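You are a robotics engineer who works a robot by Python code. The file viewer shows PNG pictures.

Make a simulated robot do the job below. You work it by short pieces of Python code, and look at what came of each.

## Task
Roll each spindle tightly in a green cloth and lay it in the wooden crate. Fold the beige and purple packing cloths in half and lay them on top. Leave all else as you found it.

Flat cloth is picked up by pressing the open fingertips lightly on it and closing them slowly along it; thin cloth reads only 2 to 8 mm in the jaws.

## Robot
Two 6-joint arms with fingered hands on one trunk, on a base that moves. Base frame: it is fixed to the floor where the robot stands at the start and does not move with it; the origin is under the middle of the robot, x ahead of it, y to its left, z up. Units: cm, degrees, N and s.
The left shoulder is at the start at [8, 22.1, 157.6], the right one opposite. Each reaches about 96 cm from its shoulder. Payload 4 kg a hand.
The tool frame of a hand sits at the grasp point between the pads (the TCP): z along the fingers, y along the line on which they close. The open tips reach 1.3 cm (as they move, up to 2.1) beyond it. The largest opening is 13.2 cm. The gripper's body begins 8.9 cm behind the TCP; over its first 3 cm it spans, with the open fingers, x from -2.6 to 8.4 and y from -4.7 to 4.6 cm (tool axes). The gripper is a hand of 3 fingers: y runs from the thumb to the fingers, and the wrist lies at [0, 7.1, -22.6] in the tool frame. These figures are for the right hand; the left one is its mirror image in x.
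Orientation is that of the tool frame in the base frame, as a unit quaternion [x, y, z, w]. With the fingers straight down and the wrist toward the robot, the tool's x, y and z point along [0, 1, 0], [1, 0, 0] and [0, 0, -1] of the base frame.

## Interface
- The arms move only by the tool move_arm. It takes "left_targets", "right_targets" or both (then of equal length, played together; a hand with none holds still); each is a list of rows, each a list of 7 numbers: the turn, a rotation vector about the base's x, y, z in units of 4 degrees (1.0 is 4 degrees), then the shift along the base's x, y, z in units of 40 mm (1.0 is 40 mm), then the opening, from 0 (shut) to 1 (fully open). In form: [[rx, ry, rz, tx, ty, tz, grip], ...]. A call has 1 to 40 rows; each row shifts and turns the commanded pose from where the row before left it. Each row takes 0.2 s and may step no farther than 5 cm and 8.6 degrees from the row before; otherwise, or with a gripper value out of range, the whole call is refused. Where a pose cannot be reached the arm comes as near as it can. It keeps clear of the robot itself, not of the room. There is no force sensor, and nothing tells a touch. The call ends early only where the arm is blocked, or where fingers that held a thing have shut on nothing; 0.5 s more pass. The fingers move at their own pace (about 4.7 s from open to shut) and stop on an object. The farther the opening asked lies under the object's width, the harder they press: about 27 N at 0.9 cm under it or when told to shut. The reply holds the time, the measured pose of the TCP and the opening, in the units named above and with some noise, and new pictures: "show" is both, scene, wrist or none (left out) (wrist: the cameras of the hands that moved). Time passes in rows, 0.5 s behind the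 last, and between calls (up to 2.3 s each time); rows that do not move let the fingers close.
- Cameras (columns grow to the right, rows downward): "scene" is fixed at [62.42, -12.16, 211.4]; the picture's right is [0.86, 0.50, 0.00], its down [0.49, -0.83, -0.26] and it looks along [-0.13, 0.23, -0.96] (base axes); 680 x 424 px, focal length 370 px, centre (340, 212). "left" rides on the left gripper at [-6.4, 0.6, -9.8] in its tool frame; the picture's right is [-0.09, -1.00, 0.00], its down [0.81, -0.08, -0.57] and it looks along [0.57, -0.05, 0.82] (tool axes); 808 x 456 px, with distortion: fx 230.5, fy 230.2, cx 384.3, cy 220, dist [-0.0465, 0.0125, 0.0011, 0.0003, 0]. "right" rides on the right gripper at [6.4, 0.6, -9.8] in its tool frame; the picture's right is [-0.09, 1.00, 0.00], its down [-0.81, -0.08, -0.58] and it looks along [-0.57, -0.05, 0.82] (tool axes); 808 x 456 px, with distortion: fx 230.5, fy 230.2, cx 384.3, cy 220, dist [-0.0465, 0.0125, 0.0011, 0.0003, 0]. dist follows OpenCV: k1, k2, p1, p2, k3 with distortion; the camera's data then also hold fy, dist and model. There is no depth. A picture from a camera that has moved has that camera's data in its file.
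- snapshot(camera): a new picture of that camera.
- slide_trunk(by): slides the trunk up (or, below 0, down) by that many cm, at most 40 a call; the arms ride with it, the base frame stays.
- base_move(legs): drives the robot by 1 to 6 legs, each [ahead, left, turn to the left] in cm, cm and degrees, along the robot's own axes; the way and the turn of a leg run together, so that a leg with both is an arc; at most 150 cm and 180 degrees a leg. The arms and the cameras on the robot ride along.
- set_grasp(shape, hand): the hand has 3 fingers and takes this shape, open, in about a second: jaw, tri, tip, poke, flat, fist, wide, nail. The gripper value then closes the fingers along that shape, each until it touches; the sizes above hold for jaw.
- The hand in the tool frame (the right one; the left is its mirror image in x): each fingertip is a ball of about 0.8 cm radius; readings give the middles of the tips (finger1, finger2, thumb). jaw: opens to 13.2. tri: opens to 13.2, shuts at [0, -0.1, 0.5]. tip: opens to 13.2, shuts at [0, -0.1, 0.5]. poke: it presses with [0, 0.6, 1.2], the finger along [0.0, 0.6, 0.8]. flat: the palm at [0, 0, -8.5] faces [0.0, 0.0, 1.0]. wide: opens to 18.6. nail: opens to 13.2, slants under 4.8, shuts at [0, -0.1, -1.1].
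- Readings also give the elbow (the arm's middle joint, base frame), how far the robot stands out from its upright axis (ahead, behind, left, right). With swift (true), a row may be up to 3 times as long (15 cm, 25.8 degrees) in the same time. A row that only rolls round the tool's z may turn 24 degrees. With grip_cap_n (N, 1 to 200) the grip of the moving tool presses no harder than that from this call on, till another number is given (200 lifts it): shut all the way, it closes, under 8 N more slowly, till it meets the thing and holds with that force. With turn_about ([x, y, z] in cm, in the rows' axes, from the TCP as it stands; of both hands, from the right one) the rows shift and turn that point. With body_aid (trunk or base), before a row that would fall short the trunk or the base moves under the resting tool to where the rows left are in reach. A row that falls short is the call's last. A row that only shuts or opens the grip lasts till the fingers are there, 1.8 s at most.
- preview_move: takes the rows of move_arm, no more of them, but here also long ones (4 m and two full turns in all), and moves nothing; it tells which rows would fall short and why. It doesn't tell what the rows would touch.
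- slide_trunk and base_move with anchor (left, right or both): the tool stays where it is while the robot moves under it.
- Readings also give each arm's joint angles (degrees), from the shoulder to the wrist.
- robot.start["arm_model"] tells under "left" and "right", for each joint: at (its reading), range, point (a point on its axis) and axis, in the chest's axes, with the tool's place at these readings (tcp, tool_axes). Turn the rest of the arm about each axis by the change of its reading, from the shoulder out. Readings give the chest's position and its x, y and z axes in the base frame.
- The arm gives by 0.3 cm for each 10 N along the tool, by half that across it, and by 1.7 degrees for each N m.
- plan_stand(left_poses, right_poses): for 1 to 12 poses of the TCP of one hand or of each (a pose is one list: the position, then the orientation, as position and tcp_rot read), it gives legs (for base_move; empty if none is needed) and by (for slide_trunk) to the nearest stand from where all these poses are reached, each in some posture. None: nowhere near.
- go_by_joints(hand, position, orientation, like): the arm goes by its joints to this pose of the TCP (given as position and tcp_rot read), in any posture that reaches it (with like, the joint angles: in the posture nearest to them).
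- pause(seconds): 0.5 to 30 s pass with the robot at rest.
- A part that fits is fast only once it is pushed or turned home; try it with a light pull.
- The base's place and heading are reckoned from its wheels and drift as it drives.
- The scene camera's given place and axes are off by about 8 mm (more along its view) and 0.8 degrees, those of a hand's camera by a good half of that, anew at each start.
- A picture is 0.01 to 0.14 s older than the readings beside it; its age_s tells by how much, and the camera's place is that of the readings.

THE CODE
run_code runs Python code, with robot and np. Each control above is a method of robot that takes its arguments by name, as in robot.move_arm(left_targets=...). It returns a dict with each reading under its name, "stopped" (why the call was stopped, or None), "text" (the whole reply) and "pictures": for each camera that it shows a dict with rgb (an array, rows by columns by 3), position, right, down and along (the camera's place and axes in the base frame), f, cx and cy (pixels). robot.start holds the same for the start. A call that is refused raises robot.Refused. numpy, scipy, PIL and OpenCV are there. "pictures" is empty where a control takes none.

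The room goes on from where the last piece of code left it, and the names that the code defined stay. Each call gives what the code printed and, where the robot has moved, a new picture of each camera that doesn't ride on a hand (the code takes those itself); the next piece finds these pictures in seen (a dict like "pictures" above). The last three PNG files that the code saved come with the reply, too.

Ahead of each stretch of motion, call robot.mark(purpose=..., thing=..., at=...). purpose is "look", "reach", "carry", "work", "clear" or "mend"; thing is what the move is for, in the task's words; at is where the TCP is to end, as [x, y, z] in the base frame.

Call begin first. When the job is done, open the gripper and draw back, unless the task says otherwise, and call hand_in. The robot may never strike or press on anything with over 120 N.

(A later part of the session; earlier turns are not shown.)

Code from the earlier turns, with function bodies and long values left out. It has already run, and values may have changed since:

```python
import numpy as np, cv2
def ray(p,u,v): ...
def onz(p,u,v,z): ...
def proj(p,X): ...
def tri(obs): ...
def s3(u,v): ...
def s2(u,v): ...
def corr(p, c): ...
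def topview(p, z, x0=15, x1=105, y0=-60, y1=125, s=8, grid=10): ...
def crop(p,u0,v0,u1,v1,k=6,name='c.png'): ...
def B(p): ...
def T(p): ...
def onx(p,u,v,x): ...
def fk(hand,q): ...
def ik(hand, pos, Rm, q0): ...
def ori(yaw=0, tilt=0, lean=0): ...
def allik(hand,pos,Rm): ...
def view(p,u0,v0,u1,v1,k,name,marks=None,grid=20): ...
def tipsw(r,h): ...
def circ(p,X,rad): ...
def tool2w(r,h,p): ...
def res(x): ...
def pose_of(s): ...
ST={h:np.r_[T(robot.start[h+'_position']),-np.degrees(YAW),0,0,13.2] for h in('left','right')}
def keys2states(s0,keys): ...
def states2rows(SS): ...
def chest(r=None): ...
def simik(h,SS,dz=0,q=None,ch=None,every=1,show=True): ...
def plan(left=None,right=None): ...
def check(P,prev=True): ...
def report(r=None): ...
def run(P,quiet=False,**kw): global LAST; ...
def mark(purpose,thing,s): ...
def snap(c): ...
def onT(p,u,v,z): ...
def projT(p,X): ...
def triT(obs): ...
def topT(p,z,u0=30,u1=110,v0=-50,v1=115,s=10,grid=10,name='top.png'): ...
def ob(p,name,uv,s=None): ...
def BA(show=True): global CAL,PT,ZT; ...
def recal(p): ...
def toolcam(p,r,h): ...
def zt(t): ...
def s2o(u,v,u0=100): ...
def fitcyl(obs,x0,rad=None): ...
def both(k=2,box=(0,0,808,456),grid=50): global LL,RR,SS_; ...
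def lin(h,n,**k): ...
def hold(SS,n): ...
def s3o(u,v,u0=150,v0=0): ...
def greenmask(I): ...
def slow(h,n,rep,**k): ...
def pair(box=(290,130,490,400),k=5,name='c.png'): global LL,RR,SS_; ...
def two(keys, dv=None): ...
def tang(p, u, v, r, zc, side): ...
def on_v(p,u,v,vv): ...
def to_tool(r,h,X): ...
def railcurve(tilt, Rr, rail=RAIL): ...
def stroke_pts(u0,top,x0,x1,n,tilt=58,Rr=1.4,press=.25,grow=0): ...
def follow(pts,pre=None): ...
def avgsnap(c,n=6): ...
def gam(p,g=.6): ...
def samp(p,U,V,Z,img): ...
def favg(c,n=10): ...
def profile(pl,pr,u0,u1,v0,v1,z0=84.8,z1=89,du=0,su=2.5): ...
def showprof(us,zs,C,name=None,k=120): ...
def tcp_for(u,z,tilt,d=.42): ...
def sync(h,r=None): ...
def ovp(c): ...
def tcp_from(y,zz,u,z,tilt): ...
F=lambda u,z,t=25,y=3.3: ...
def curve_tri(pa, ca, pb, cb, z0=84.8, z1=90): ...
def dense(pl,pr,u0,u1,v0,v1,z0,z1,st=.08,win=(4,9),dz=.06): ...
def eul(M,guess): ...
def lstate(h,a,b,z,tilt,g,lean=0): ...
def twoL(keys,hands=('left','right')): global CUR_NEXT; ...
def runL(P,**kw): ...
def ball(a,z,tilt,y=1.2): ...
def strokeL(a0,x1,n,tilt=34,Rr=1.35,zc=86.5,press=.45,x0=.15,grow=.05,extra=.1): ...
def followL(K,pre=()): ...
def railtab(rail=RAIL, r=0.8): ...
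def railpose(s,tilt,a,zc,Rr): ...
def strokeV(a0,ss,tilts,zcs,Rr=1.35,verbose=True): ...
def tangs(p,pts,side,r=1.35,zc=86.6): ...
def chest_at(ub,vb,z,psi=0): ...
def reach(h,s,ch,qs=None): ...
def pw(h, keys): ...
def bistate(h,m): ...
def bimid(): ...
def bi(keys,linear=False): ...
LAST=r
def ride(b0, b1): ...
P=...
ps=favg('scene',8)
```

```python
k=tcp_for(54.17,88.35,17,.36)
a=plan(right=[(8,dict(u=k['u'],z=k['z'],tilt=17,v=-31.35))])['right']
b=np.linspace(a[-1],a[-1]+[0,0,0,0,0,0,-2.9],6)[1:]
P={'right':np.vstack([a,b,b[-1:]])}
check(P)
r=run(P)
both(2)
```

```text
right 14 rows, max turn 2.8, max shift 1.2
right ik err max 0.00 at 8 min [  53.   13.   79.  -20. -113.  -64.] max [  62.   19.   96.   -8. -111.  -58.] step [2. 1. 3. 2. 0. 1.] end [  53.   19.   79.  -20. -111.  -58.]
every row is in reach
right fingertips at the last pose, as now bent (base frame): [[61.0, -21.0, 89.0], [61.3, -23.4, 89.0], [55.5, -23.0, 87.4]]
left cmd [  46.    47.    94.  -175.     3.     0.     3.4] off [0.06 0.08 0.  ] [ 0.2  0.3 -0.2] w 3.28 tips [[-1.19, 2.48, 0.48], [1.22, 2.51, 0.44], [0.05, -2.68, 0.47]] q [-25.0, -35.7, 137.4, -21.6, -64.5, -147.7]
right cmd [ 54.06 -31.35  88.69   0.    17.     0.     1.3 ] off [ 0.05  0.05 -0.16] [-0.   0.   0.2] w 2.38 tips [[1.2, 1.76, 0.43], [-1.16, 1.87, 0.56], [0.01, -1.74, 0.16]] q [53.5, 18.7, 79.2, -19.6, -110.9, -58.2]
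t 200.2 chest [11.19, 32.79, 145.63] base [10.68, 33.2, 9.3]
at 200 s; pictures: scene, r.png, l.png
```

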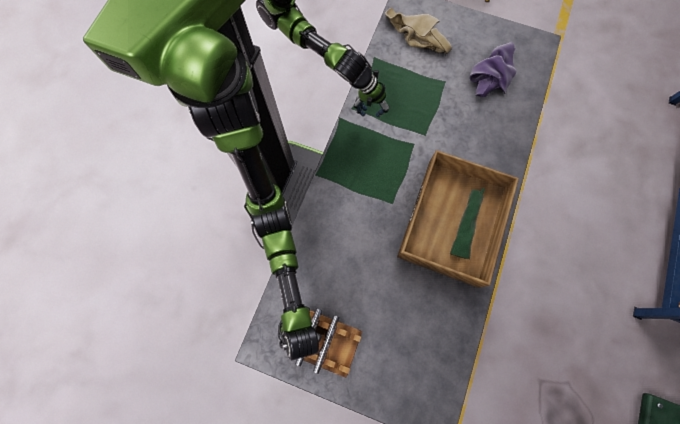

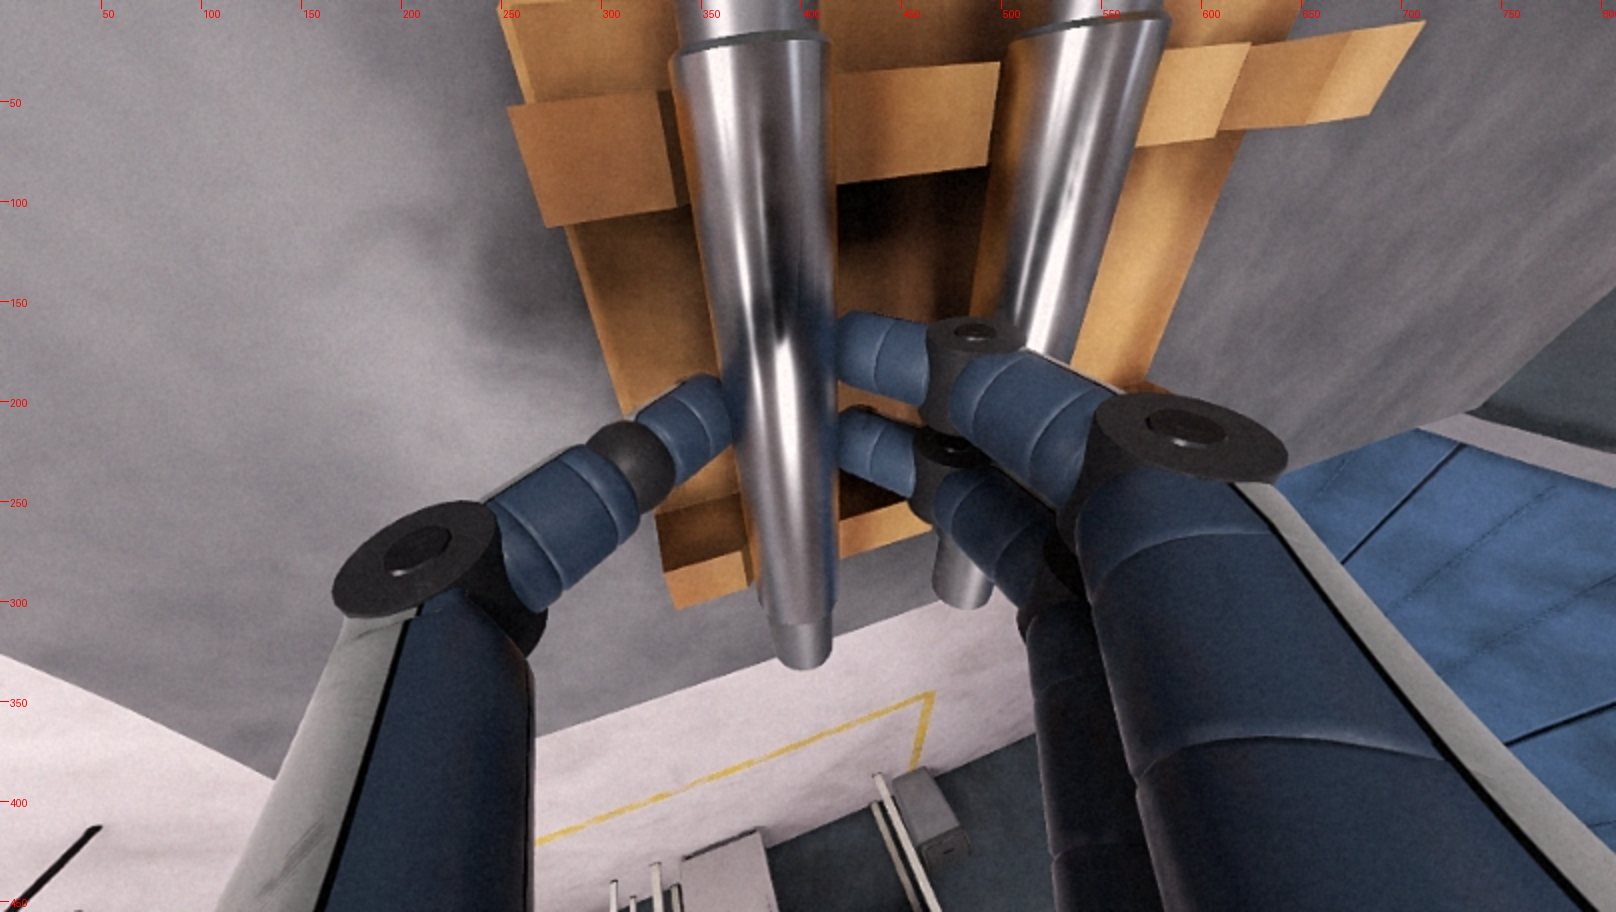

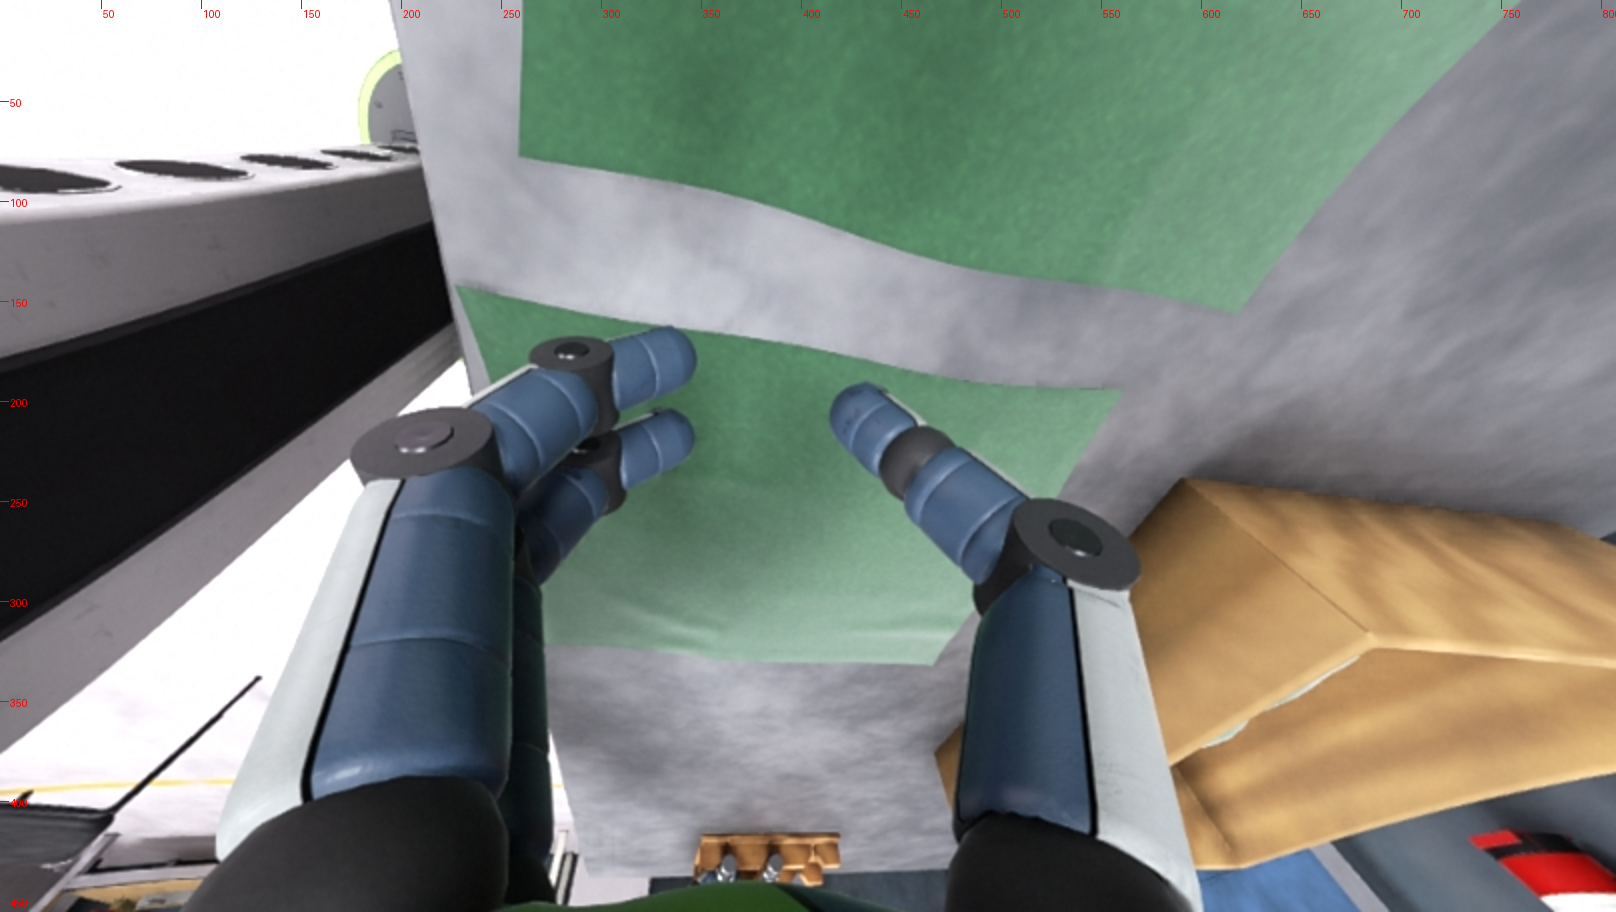

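```python
def cyl(p,A,Bq,r):
    # A: pixel on the robot-side silhouette, Bq: on the far side; returns centre (u,z) and v
    from scipy.optimize import brentq
    def tg(q,zc,side):
        o,d=ray(p,*s2(*q));o=T(o);d=T(d);n=np.array([-d[2],d[0]]);n/=np.linalg.norm(n)
        if n[0]<0:n=-n
        return o[0]+(-side*r-n[1]*(zc-o[2]))/n[0]
    z=brentq(lambda z:tg(A,z,-1)-tg(Bq,z,1),75,T(p['position'])[2]-3);return round(tg(A,z,-1),2),round(z,2),tang(p,*s2(*A),r,z,-1)[1]
print(cyl(RR,(669,62),(829,42),1.2),cyl(RR,(706,300),(836,300),1.2),cyl(RR,(759,595),(835,595),1.2),'other',cyl(RR,(1008,45),(1171,22),1.2))
print(T(LAST['right_position']))
P=plan(right=[(6,dict(u=53,z=93.5,tilt=29)),(11,dict(u=61,v=-11,z=96.5,yaw=72,tilt=19)),(11,dict(u=52,v=19,z=94,yaw=148,tilt=4)),(9,dict(u=43.4,v=33.1,z=89,yaw=180,tilt=0))])
check(P)
```

```text
(np.float64(54.2), 88.06, np.float64(-25.2)) (np.float64(54.14), 88.4, np.float64(-28.7)) (np.float64(54.36), 87.86, np.float64(-38.3)) other (np.float64(60.18), 88.37, np.float64(-25.2))
[ 54.11905976 -31.29874552  88.53      ]
right 37 rows, max turn 8.8, max shift 3.2
right ik err max 0.00 at 25 min [ -63.  -19.   79.  -39. -113. -119.] max [ 59.  19. 128. -10. -82. -58.] step [6. 2. 3. 3. 3. 4.] end [ -63.  -16.  117.  -35.  -82. -118.]
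every row is in reach
right fingertips at the last pose, as now bent (base frame): [[36.2, 38.0, 88.5], [35.9, 40.4, 88.4], [39.5, 39.7, 88.7]]
at 200 s; pictures: scene
```

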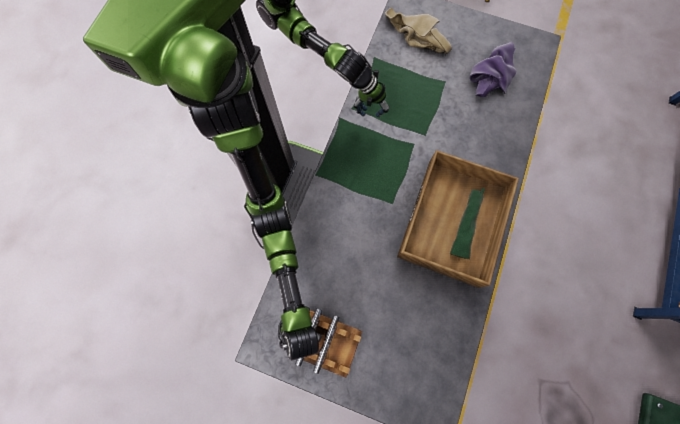

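```python
P=plan(right=[(6,dict(u=53,z=93.5,tilt=29)),(12,dict(u=61,v=-11,z=96.5,yaw=72,tilt=19)),(12,dict(u=52,v=19,z=94,yaw=148,tilt=4)),(10,dict(u=43.4,v=33.1,z=88.3,yaw=180,tilt=0))])
ok=check(P,False)
mark('carry','the second spindle, onto its green cloth',[43.3,33.1,86.6])
if ok: r=run(P)
both(2)
```

```text
right 40 rows, max turn 8.1, max shift 2.9
right ik err max 0.00 at 8 min [ -63.  -19.   79.  -39. -113. -119.] max [ 59.  19. 128. -10. -81. -58.] step [5. 2. 3. 3. 2. 4.] end [ -63.  -16.  116.  -35.  -81. -118.]
left cmd [  46.    47.    94.  -175.     3.     0.     3.4] off [ 0.02  0.22 -0.02] [ 0.2  0.3 -0.2] w 3.28 tips [[-1.19, 2.48, 0.48], [1.22, 2.51, 0.44], [0.05, -2.68, 0.47]] q [-25.0, -35.7, 137.4, -21.6, -64.5, -147.7]
right cmd [ 43.4  33.1  88.3 180.    0.    0.    1.3] off [ 0.01 -0.02 -0.06] [-0.2 -0.1  0.2] w 2.3 tips [[1.19, 1.81, 0.47], [-1.16, 1.87, 0.56], [0.01, -1.74, 0.16]] q [-63.1, -16.8, 116.7, -35.7, -81.3, -117.1]
t 209.6 chest [11.1, 33.01, 145.63] base [10.68, 33.2, 9.3]
at 210 s; pictures: scene, r.png, l.png
```

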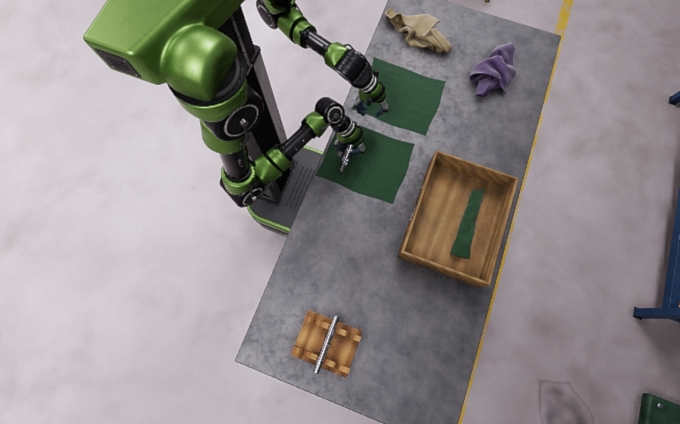

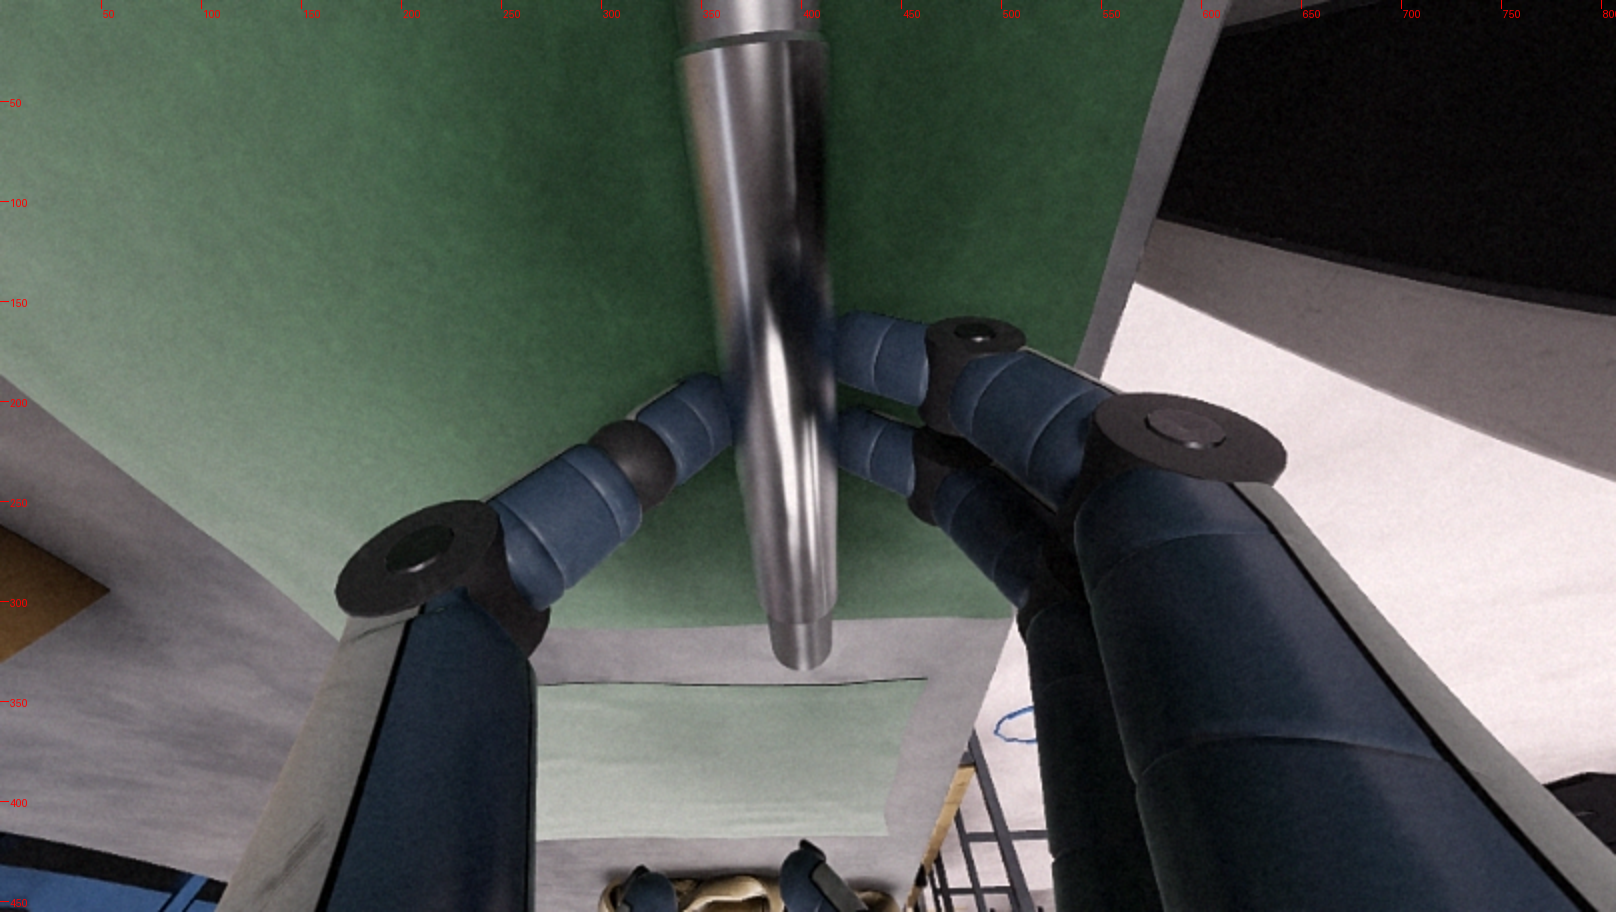

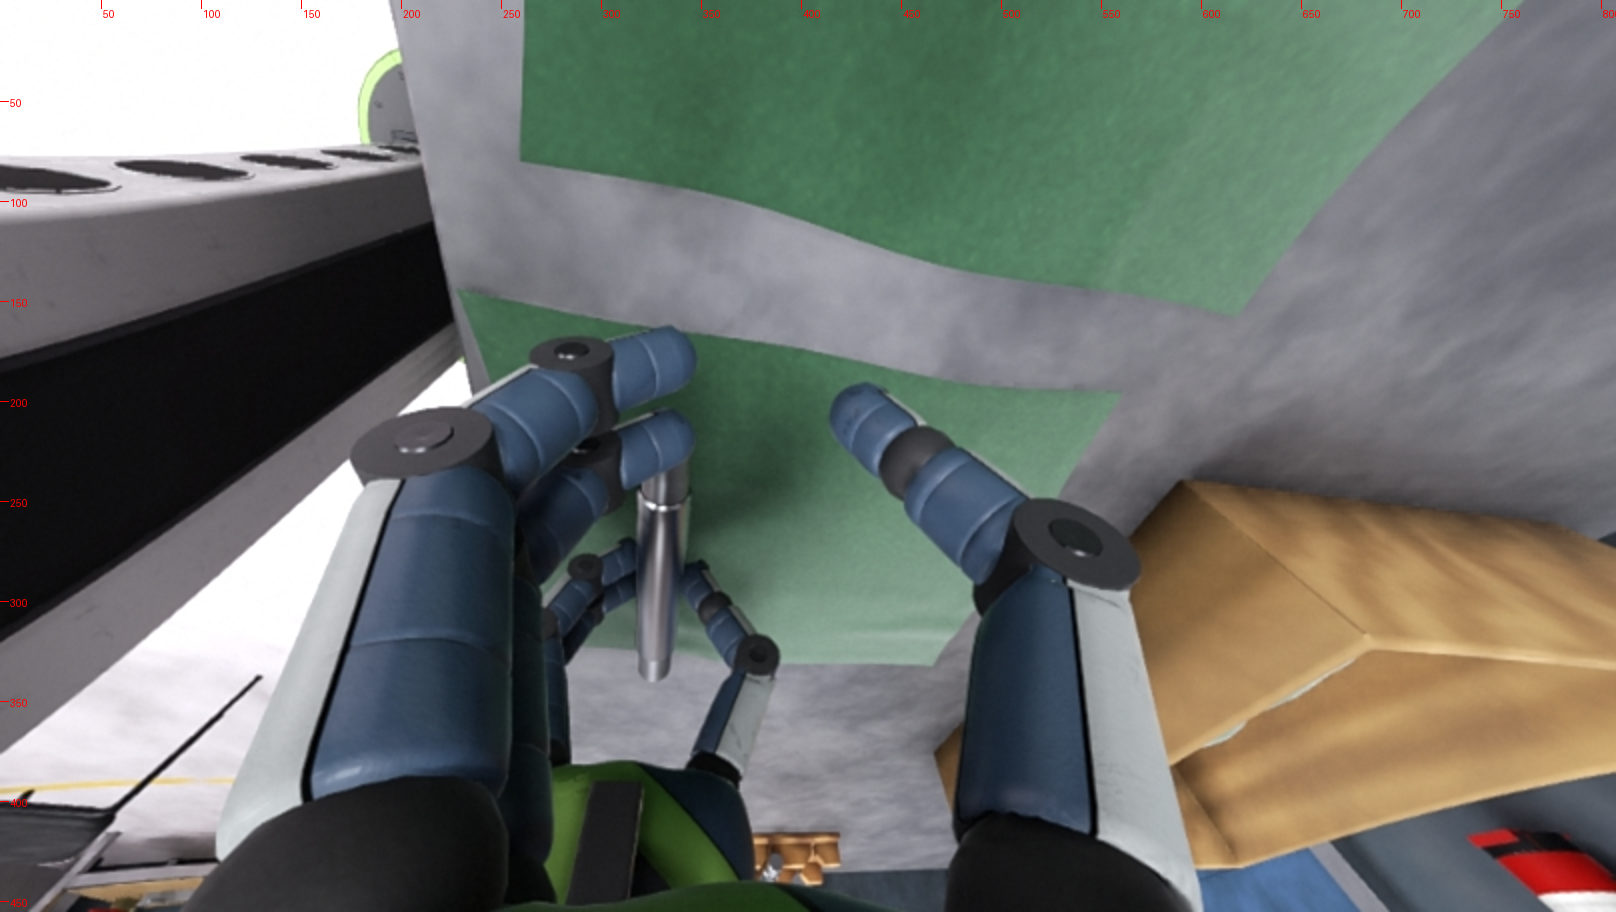

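```python
print([onT(RR,*s2(*q),85.15).round(2) for q in[(1183,5),(1120,220),(1076,360),(1014,617)]])
P={'right':pw('right',[(2,dict(z=87.2,u=43.3)),(3,dict(z=86.55)),(1,{}),(5,dict(g=3.6,z=86.6)),(1,{})])}
r=run(P)
P=plan(right=[(4,dict(z=90.3)),(7,dict(u=38.5,v=27,z=90.0,tilt=-1.5,g=3.4)),(3,dict(z=87.8))],
       left=[(4,dict(u=44,v=46.5,z=93)),(7,dict(u=38.6,v=39.4,z=90.0,yaw=-180,tilt=-1.5,g=3.4)),(3,dict(z=87.8))])
ok=check(P,False)
mark('reach','the near edge of the second green cloth',P['right'][-1])
r=run(P)
both(2)
```

```text
[array([35.43, 26.57, 85.15]), array([35.34, 30.33, 85.15]), array([35.37, 33.93, 85.15]), array([34.43, 45.99, 85.15])]
left cmd [  46.    47.    94.  -175.     3.     0.     3.4] off [ 0.    0.22 -0.02] [ 0.2  0.3 -0.2] w 3.28 tips [[-1.19, 2.48, 0.48], [1.22, 2.51, 0.44], [0.05, -2.68, 0.47]] q [-25.0, -35.7, 137.4, -21.6, -64.5, -147.7]
right cmd [ 43.3  33.1  86.6 180.    0.    0.    3.6] off [ 0.02 -0.02 -0.08] [-0.2 -0.1  0.2] w 3.55 tips [[1.12, 2.62, 0.54], [-1.27, 2.59, 0.47], [0.0, -2.62, 0.39]] q [-63.2, -17.0, 114.0, -36.1, -79.0, -115.3]
t 212.6 chest [11.06, 33.0, 145.64] base [10.68, 33.21, 9.3]
left 14 rows, max turn 1.4, max shift 1.8
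left ik err max 0.00 at 9 min [ -58.  -39.  127.  -33.  -76. -147.] max [ -25.  -35.  137.  -22.  -64. -118.] step [6. 1. 2. 2. 3. 4.] end [ -58.  -35.  127.  -33.  -73. -118.]
right 14 rows, max turn 0.3, max shift 1.7
right ik err max 0.00 at 11 min [ -65.  -28.  114.  -36.  -84. -119.] max [ -62.  -16.  128.  -35.  -79. -113.] step [1. 3. 2. 0. 2. 1.] end [ -65.  -28.  124.  -35.  -80. -113.]
left cmd [  38.6   39.4   87.8 -180.    -1.5    0.     3.4] off [0.03 0.15 0.02] [-0.1 -0.1 -0.2] w 3.28 tips [[-1.19, 2.48, 0.48], [1.22, 2.51, 0.44], [0.05, -2.68, 0.47]] q [-58.7, -35.3, 127.8, -33.7, -72.8, -117.3]
right cmd [ 38.5  27.   87.8 180.   -1.5   0.    3.4] off [-0.04 -0.02 -0.07] [-0.1 -0.1  0.2] w 3.47 tips [[1.19, 2.51, 0.45], [-1.16, 2.59, 0.56], [0.02, -2.64, 0.44]] q [-66.4, -28.6, 124.2, -35.6, -80.3, -112.1]
t 215.9 chest [11.06, 32.97, 145.64] base [10.68, 33.21, 9.3]
at 216 s; pictures: scene, r.png, l.png
```

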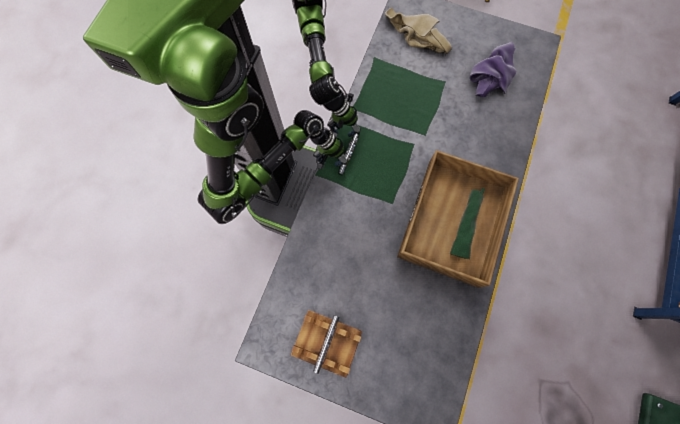

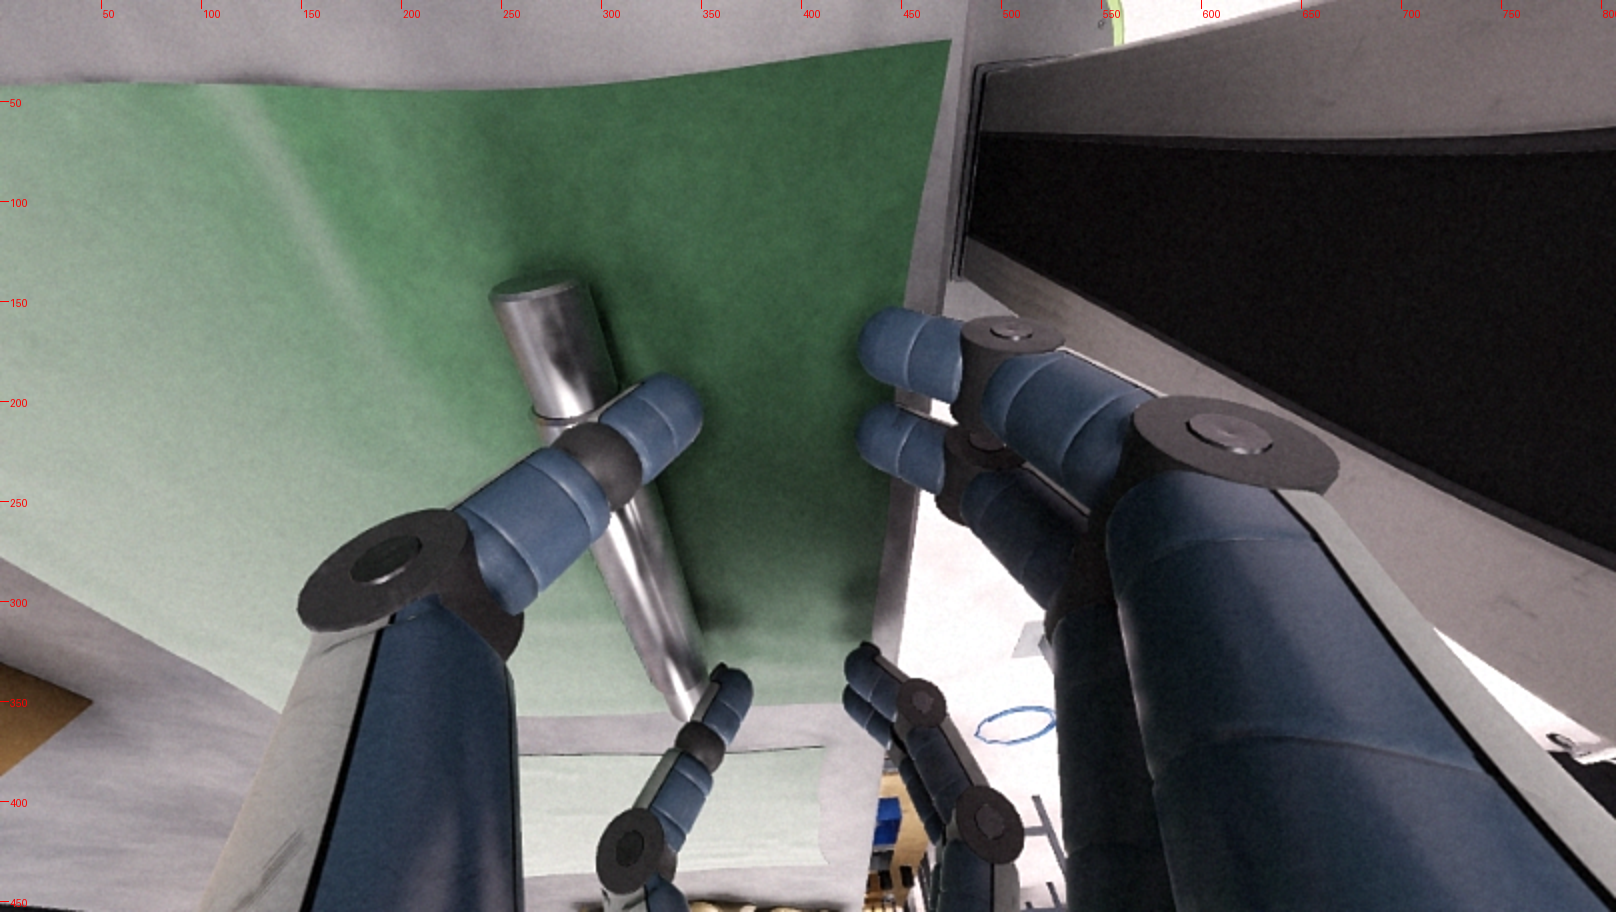

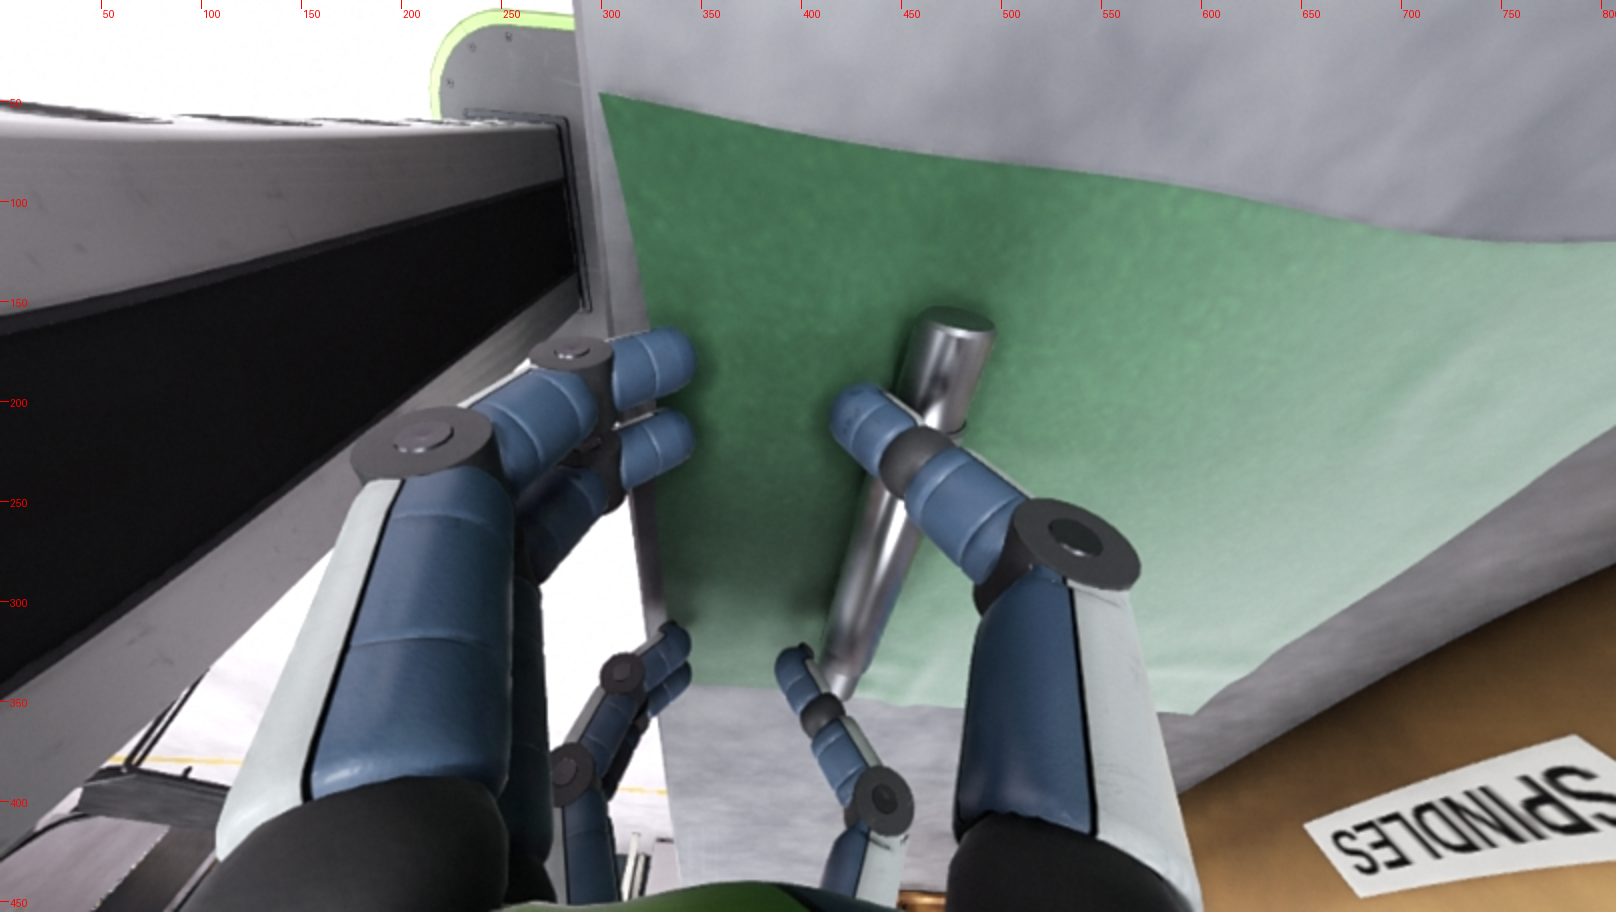

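```python
print([onT(LL,*s2(*q),85.15).round(2) for q in[(599,92),(648,325),(655,490),(667,618)]],[onT(RR,*s2(*q),85.15).round(2) for q in[(951,39),(904,303),(895,400),(886,485),(871,640)]])
tangs(LL,[(912,330),(897,385)],-1,1.0,86.35);tangs(LL,[(995,335),(966,420)],1,1.0,86.35);tangs(LL,[(864,485),(826,640)],-1,1.2,86.35);tangs(LL,[(921,545),(868,665)],1,1.2,86.35)
tangs(RR,[(586,290),(615,380)],-1,1.0,86.35);tangs(RR,[(490,300),(531,405)],1,1.0,86.35);tangs(RR,[(648,490),(708,670)],-1,1.2,86.35);tangs(RR,[(592,555),(652,680)],1,1.2,86.35)
```

```text
[array([34.59, 45.77, 85.15]), array([35.39, 40.49, 85.15]), array([35.28, 34.34, 85.15]), array([35.4 , 26.59, 85.15])] [array([34.86, 20.68, 85.15]), array([35.38, 25.71, 85.15]), array([35.42, 28.46, 85.15]), array([35.48, 31.56, 85.15]), array([35.56, 40.28, 85.15])]
[(43.37, 41.4), (43.38, 39.8)]
[(43.31, 41.8), (43.42, 39.3)]
[(43.44, 36.1), (43.69, 27.0)]
[(43.36, 34.5), (43.26, 26.9)]
[(43.57, 24.4), (43.53, 26.7)]
[(43.44, 24.2), (43.52, 26.7)]
[(43.77, 30.3), (43.65, 40.3)]
[(43.43, 31.7), (43.36, 38.9)]
at 216 s; pictures: none, as the robot has not moved
```

```python
P=plan(left=[(4,dict(u=38.33,z=86.25))],right=[(4,dict(u=38.4,z=86.3))])
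mark('reach','the near edge of the second green cloth',P['right'][-1])
A={}
for h in('left','right'):
    a=P[h];s0=ST[h].copy();ST[h]=a[-1].copy()
    b=slow(h,7,2,u=a[-1][0]+1.3,z=a[-1][2]-.12,g=.8);ST[h]=s0
    A[h]=np.vstack([a,b[1:]])
r=run(A)
pair((290,130,490,400),4)
```

```text
left cmd [  39.63   39.4    86.13 -180.     -1.5     0.      0.8 ] off [-0.13  0.07  0.25] [-0.1 -0.1 -0.2] w 0.66 tips [[-1.2, 1.04, 0.4], [1.27, 0.98, 0.54], [0.04, -0.93, 0.28]] q [-56.0, -34.2, 124.9, -33.1, -69.7, -118.7]
right cmd [ 39.7   27.    86.18 180.    -1.5    0.     0.8 ] off [-0.09 -0.05  0.12] [-0.1 -0.1  0.2] w 0.51 tips [[1.19, 0.7, 0.29], [-1.2, 0.73, 0.32], [0.0, -0.59, 0.09]] q [-63.2, -27.8, 121.3, -35.0, -76.7, -113.5]
t 223.1 chest [10.97, 32.95, 145.65] base [10.67, 33.2, 9.3]
at 223 s; pictures: scene, c.png
```

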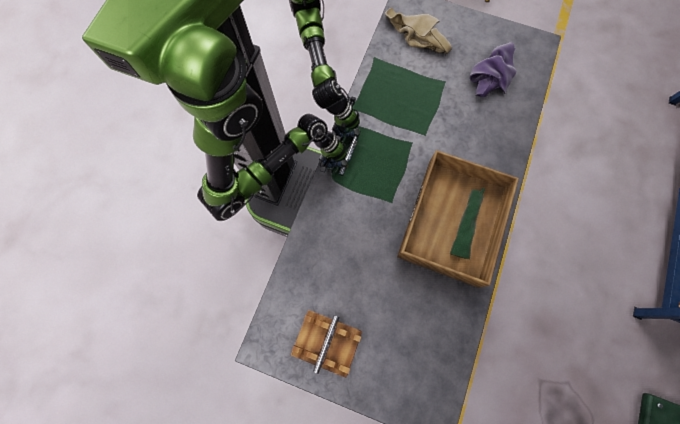

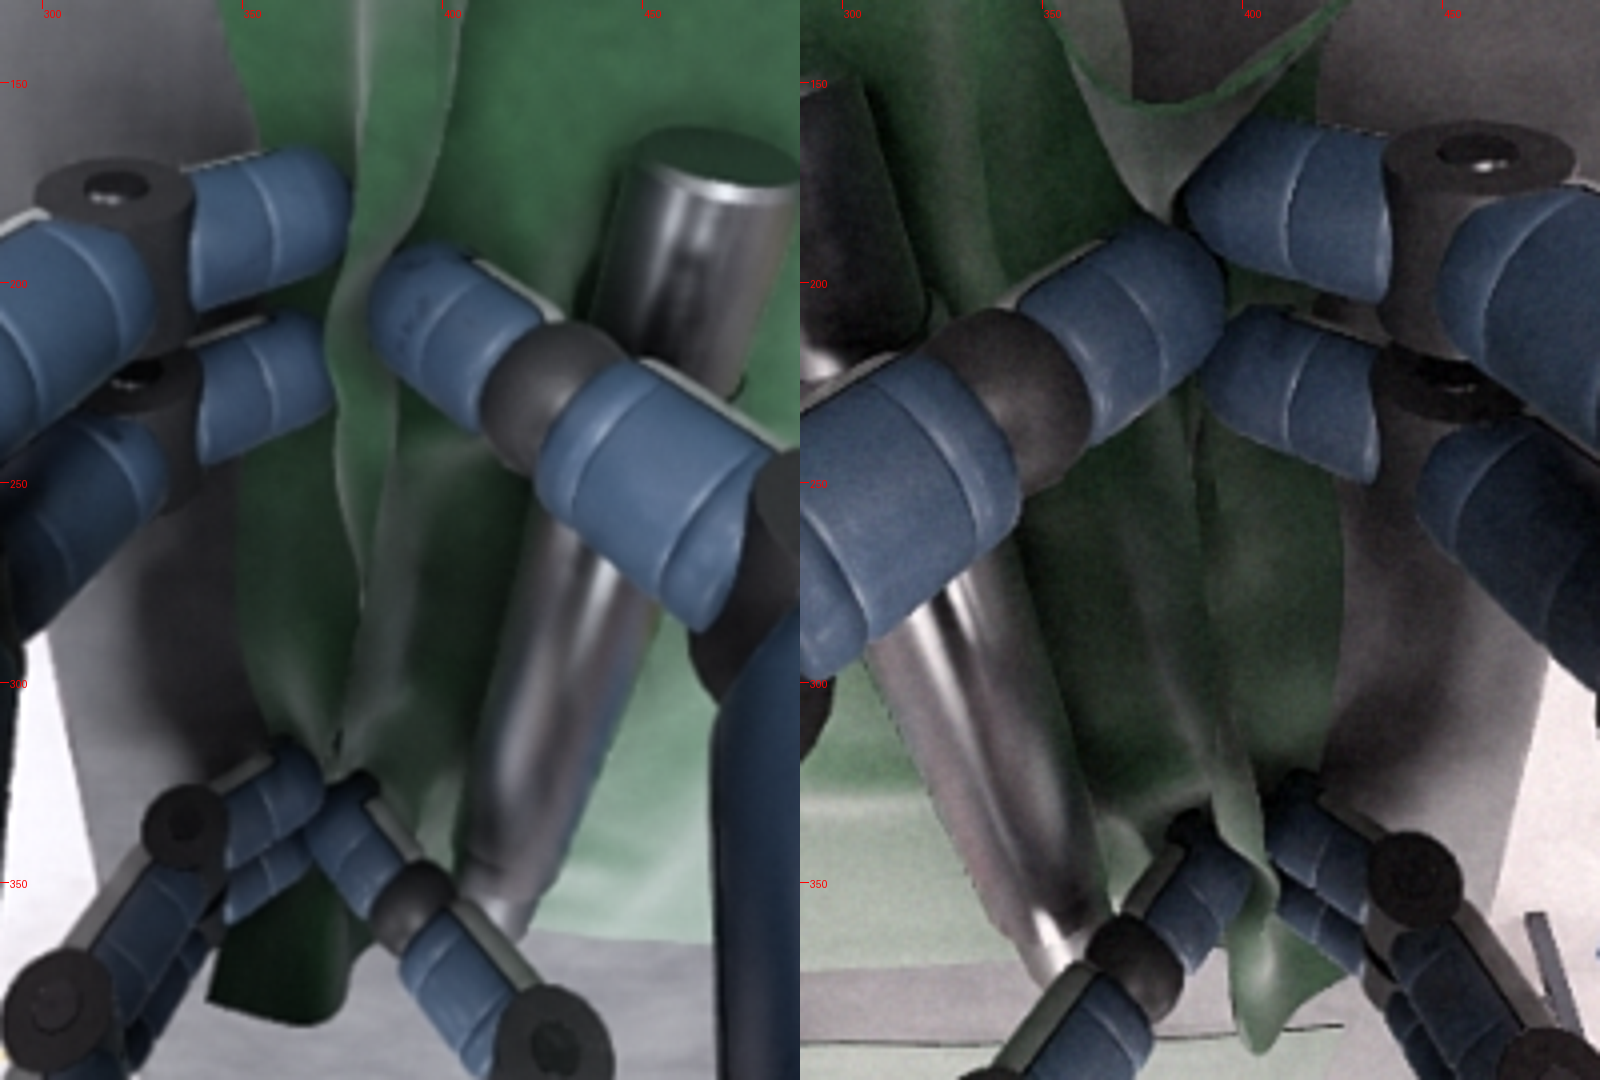

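```python
pl=favg('left',10);pr=favg('right',10)
view(gam(pr,.55),280,0,520,330,4,'r.png',grid=20)
view(gam(pl,.55),310,250,430,400,8,'l.png',grid=20)
ps=favg('scene',8);topT(gam(ps,.7),85.15,32,72,14,54,25,2,'top.png')
```

```text
at 223 s; pictures: r.png, l.png, top.png
```

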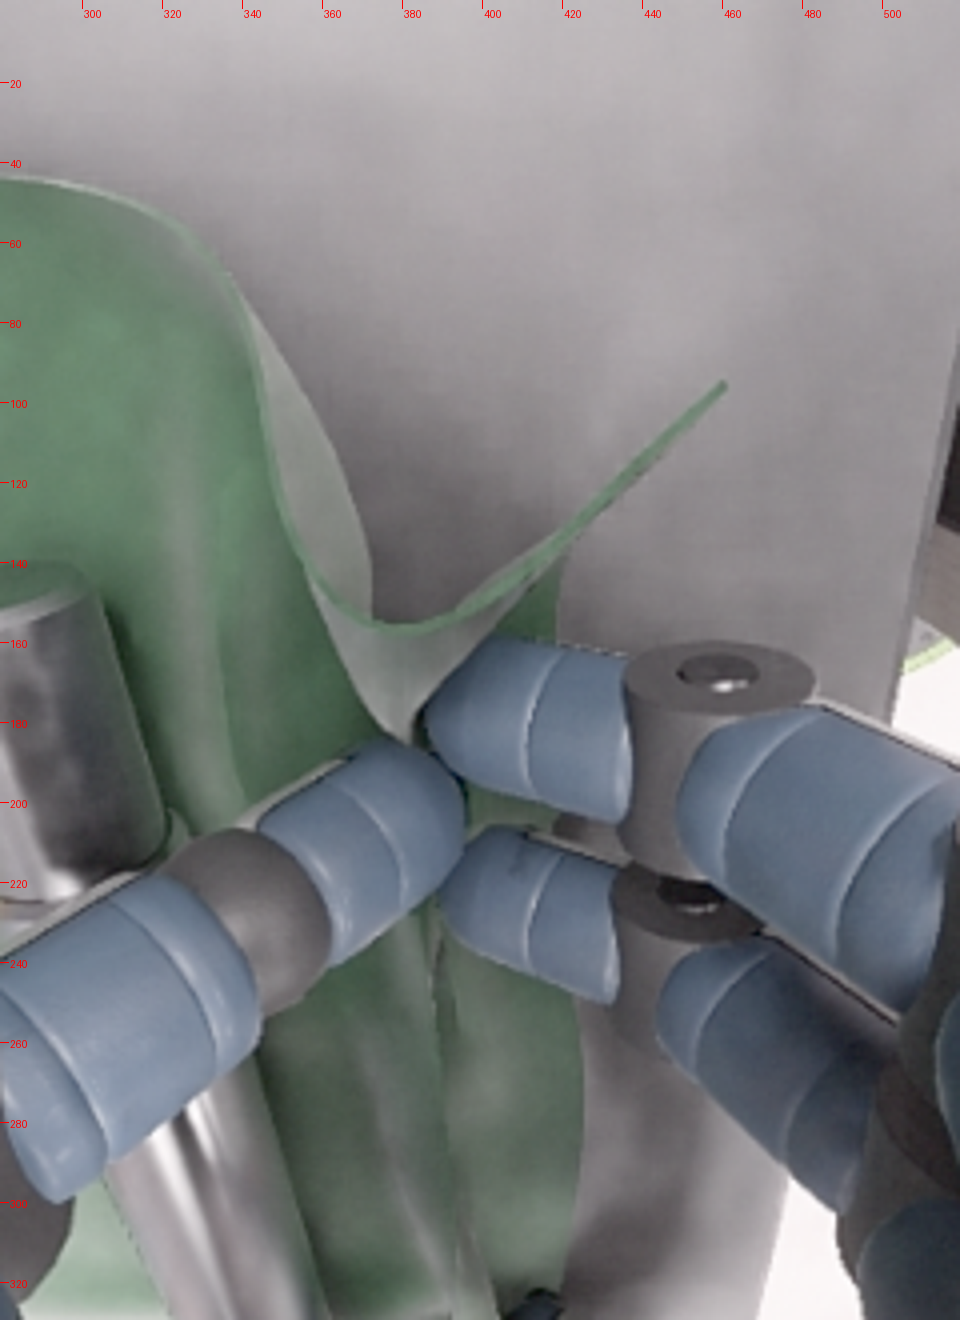

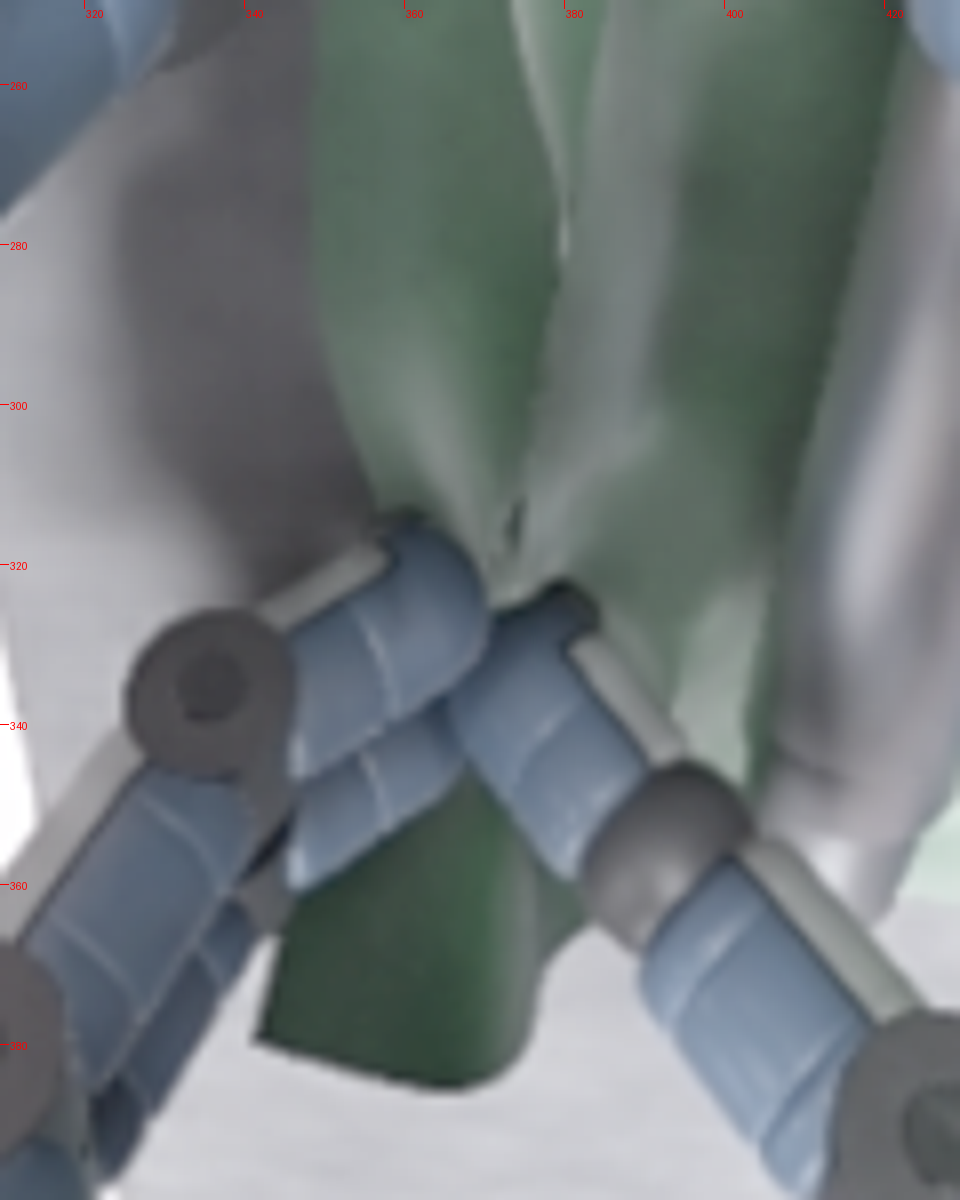

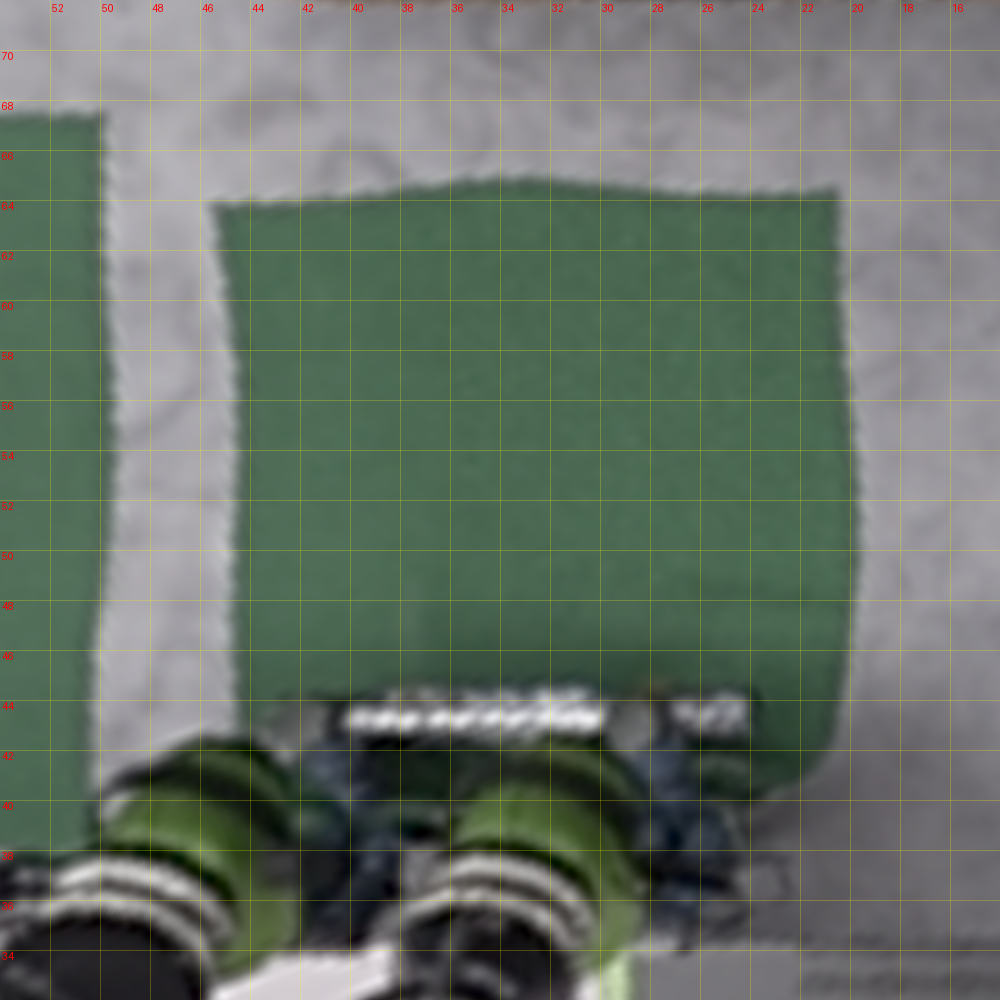

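```python
A={}
for h in('left','right'):
    a=slow(h,1,2,u=ST[h][0]+.15,g=.35);s0=ST[h].copy();ST[h]=a[-1].copy()
    b=slow(h,1,3,u=a[-1][0]+.1,g=0);ST[h]=b[-1].copy();c=pw(h,[(2,dict(z=86.5)),(3,dict(z=87.7,u=40.3))]);ST[h]=s0
    A[h]=np.vstack([a,b[1:],c[1:]])
mark('work','fold the cloth edge over the spindle',[48,27,88])
r=run(A,grip_cap_n=12)
pair((290,110,490,400),4)
```

```text
left cmd [  40.3   39.4   87.7 -180.    -1.5    0.     0. ] off [-0.02  0.05 -0.03] [-0.1 -0.1 -0.2] w 0.31 tips [[-1.2, 0.7, 0.42], [1.21, 0.56, 0.44], [-0.06, -0.56, 0.17]] q [-54.1, -33.6, 126.8, -32.0, -70.8, -121.8]
right cmd [ 40.3  27.   87.7 180.   -1.5   0.    0. ] off [-0.03 -0.03 -0.03] [-0.1 -0.1  0.2] w 0.16 tips [[1.19, 0.36, 0.36], [-1.15, 0.39, 0.29], [0.01, -0.33, 0.1]] q [-61.7, -27.3, 123.4, -34.3, -78.0, -116.2]
t 226.9 chest [11.06, 32.96, 145.64] base [10.68, 33.2, 9.3]
at 227 s; pictures: scene, c.png
```

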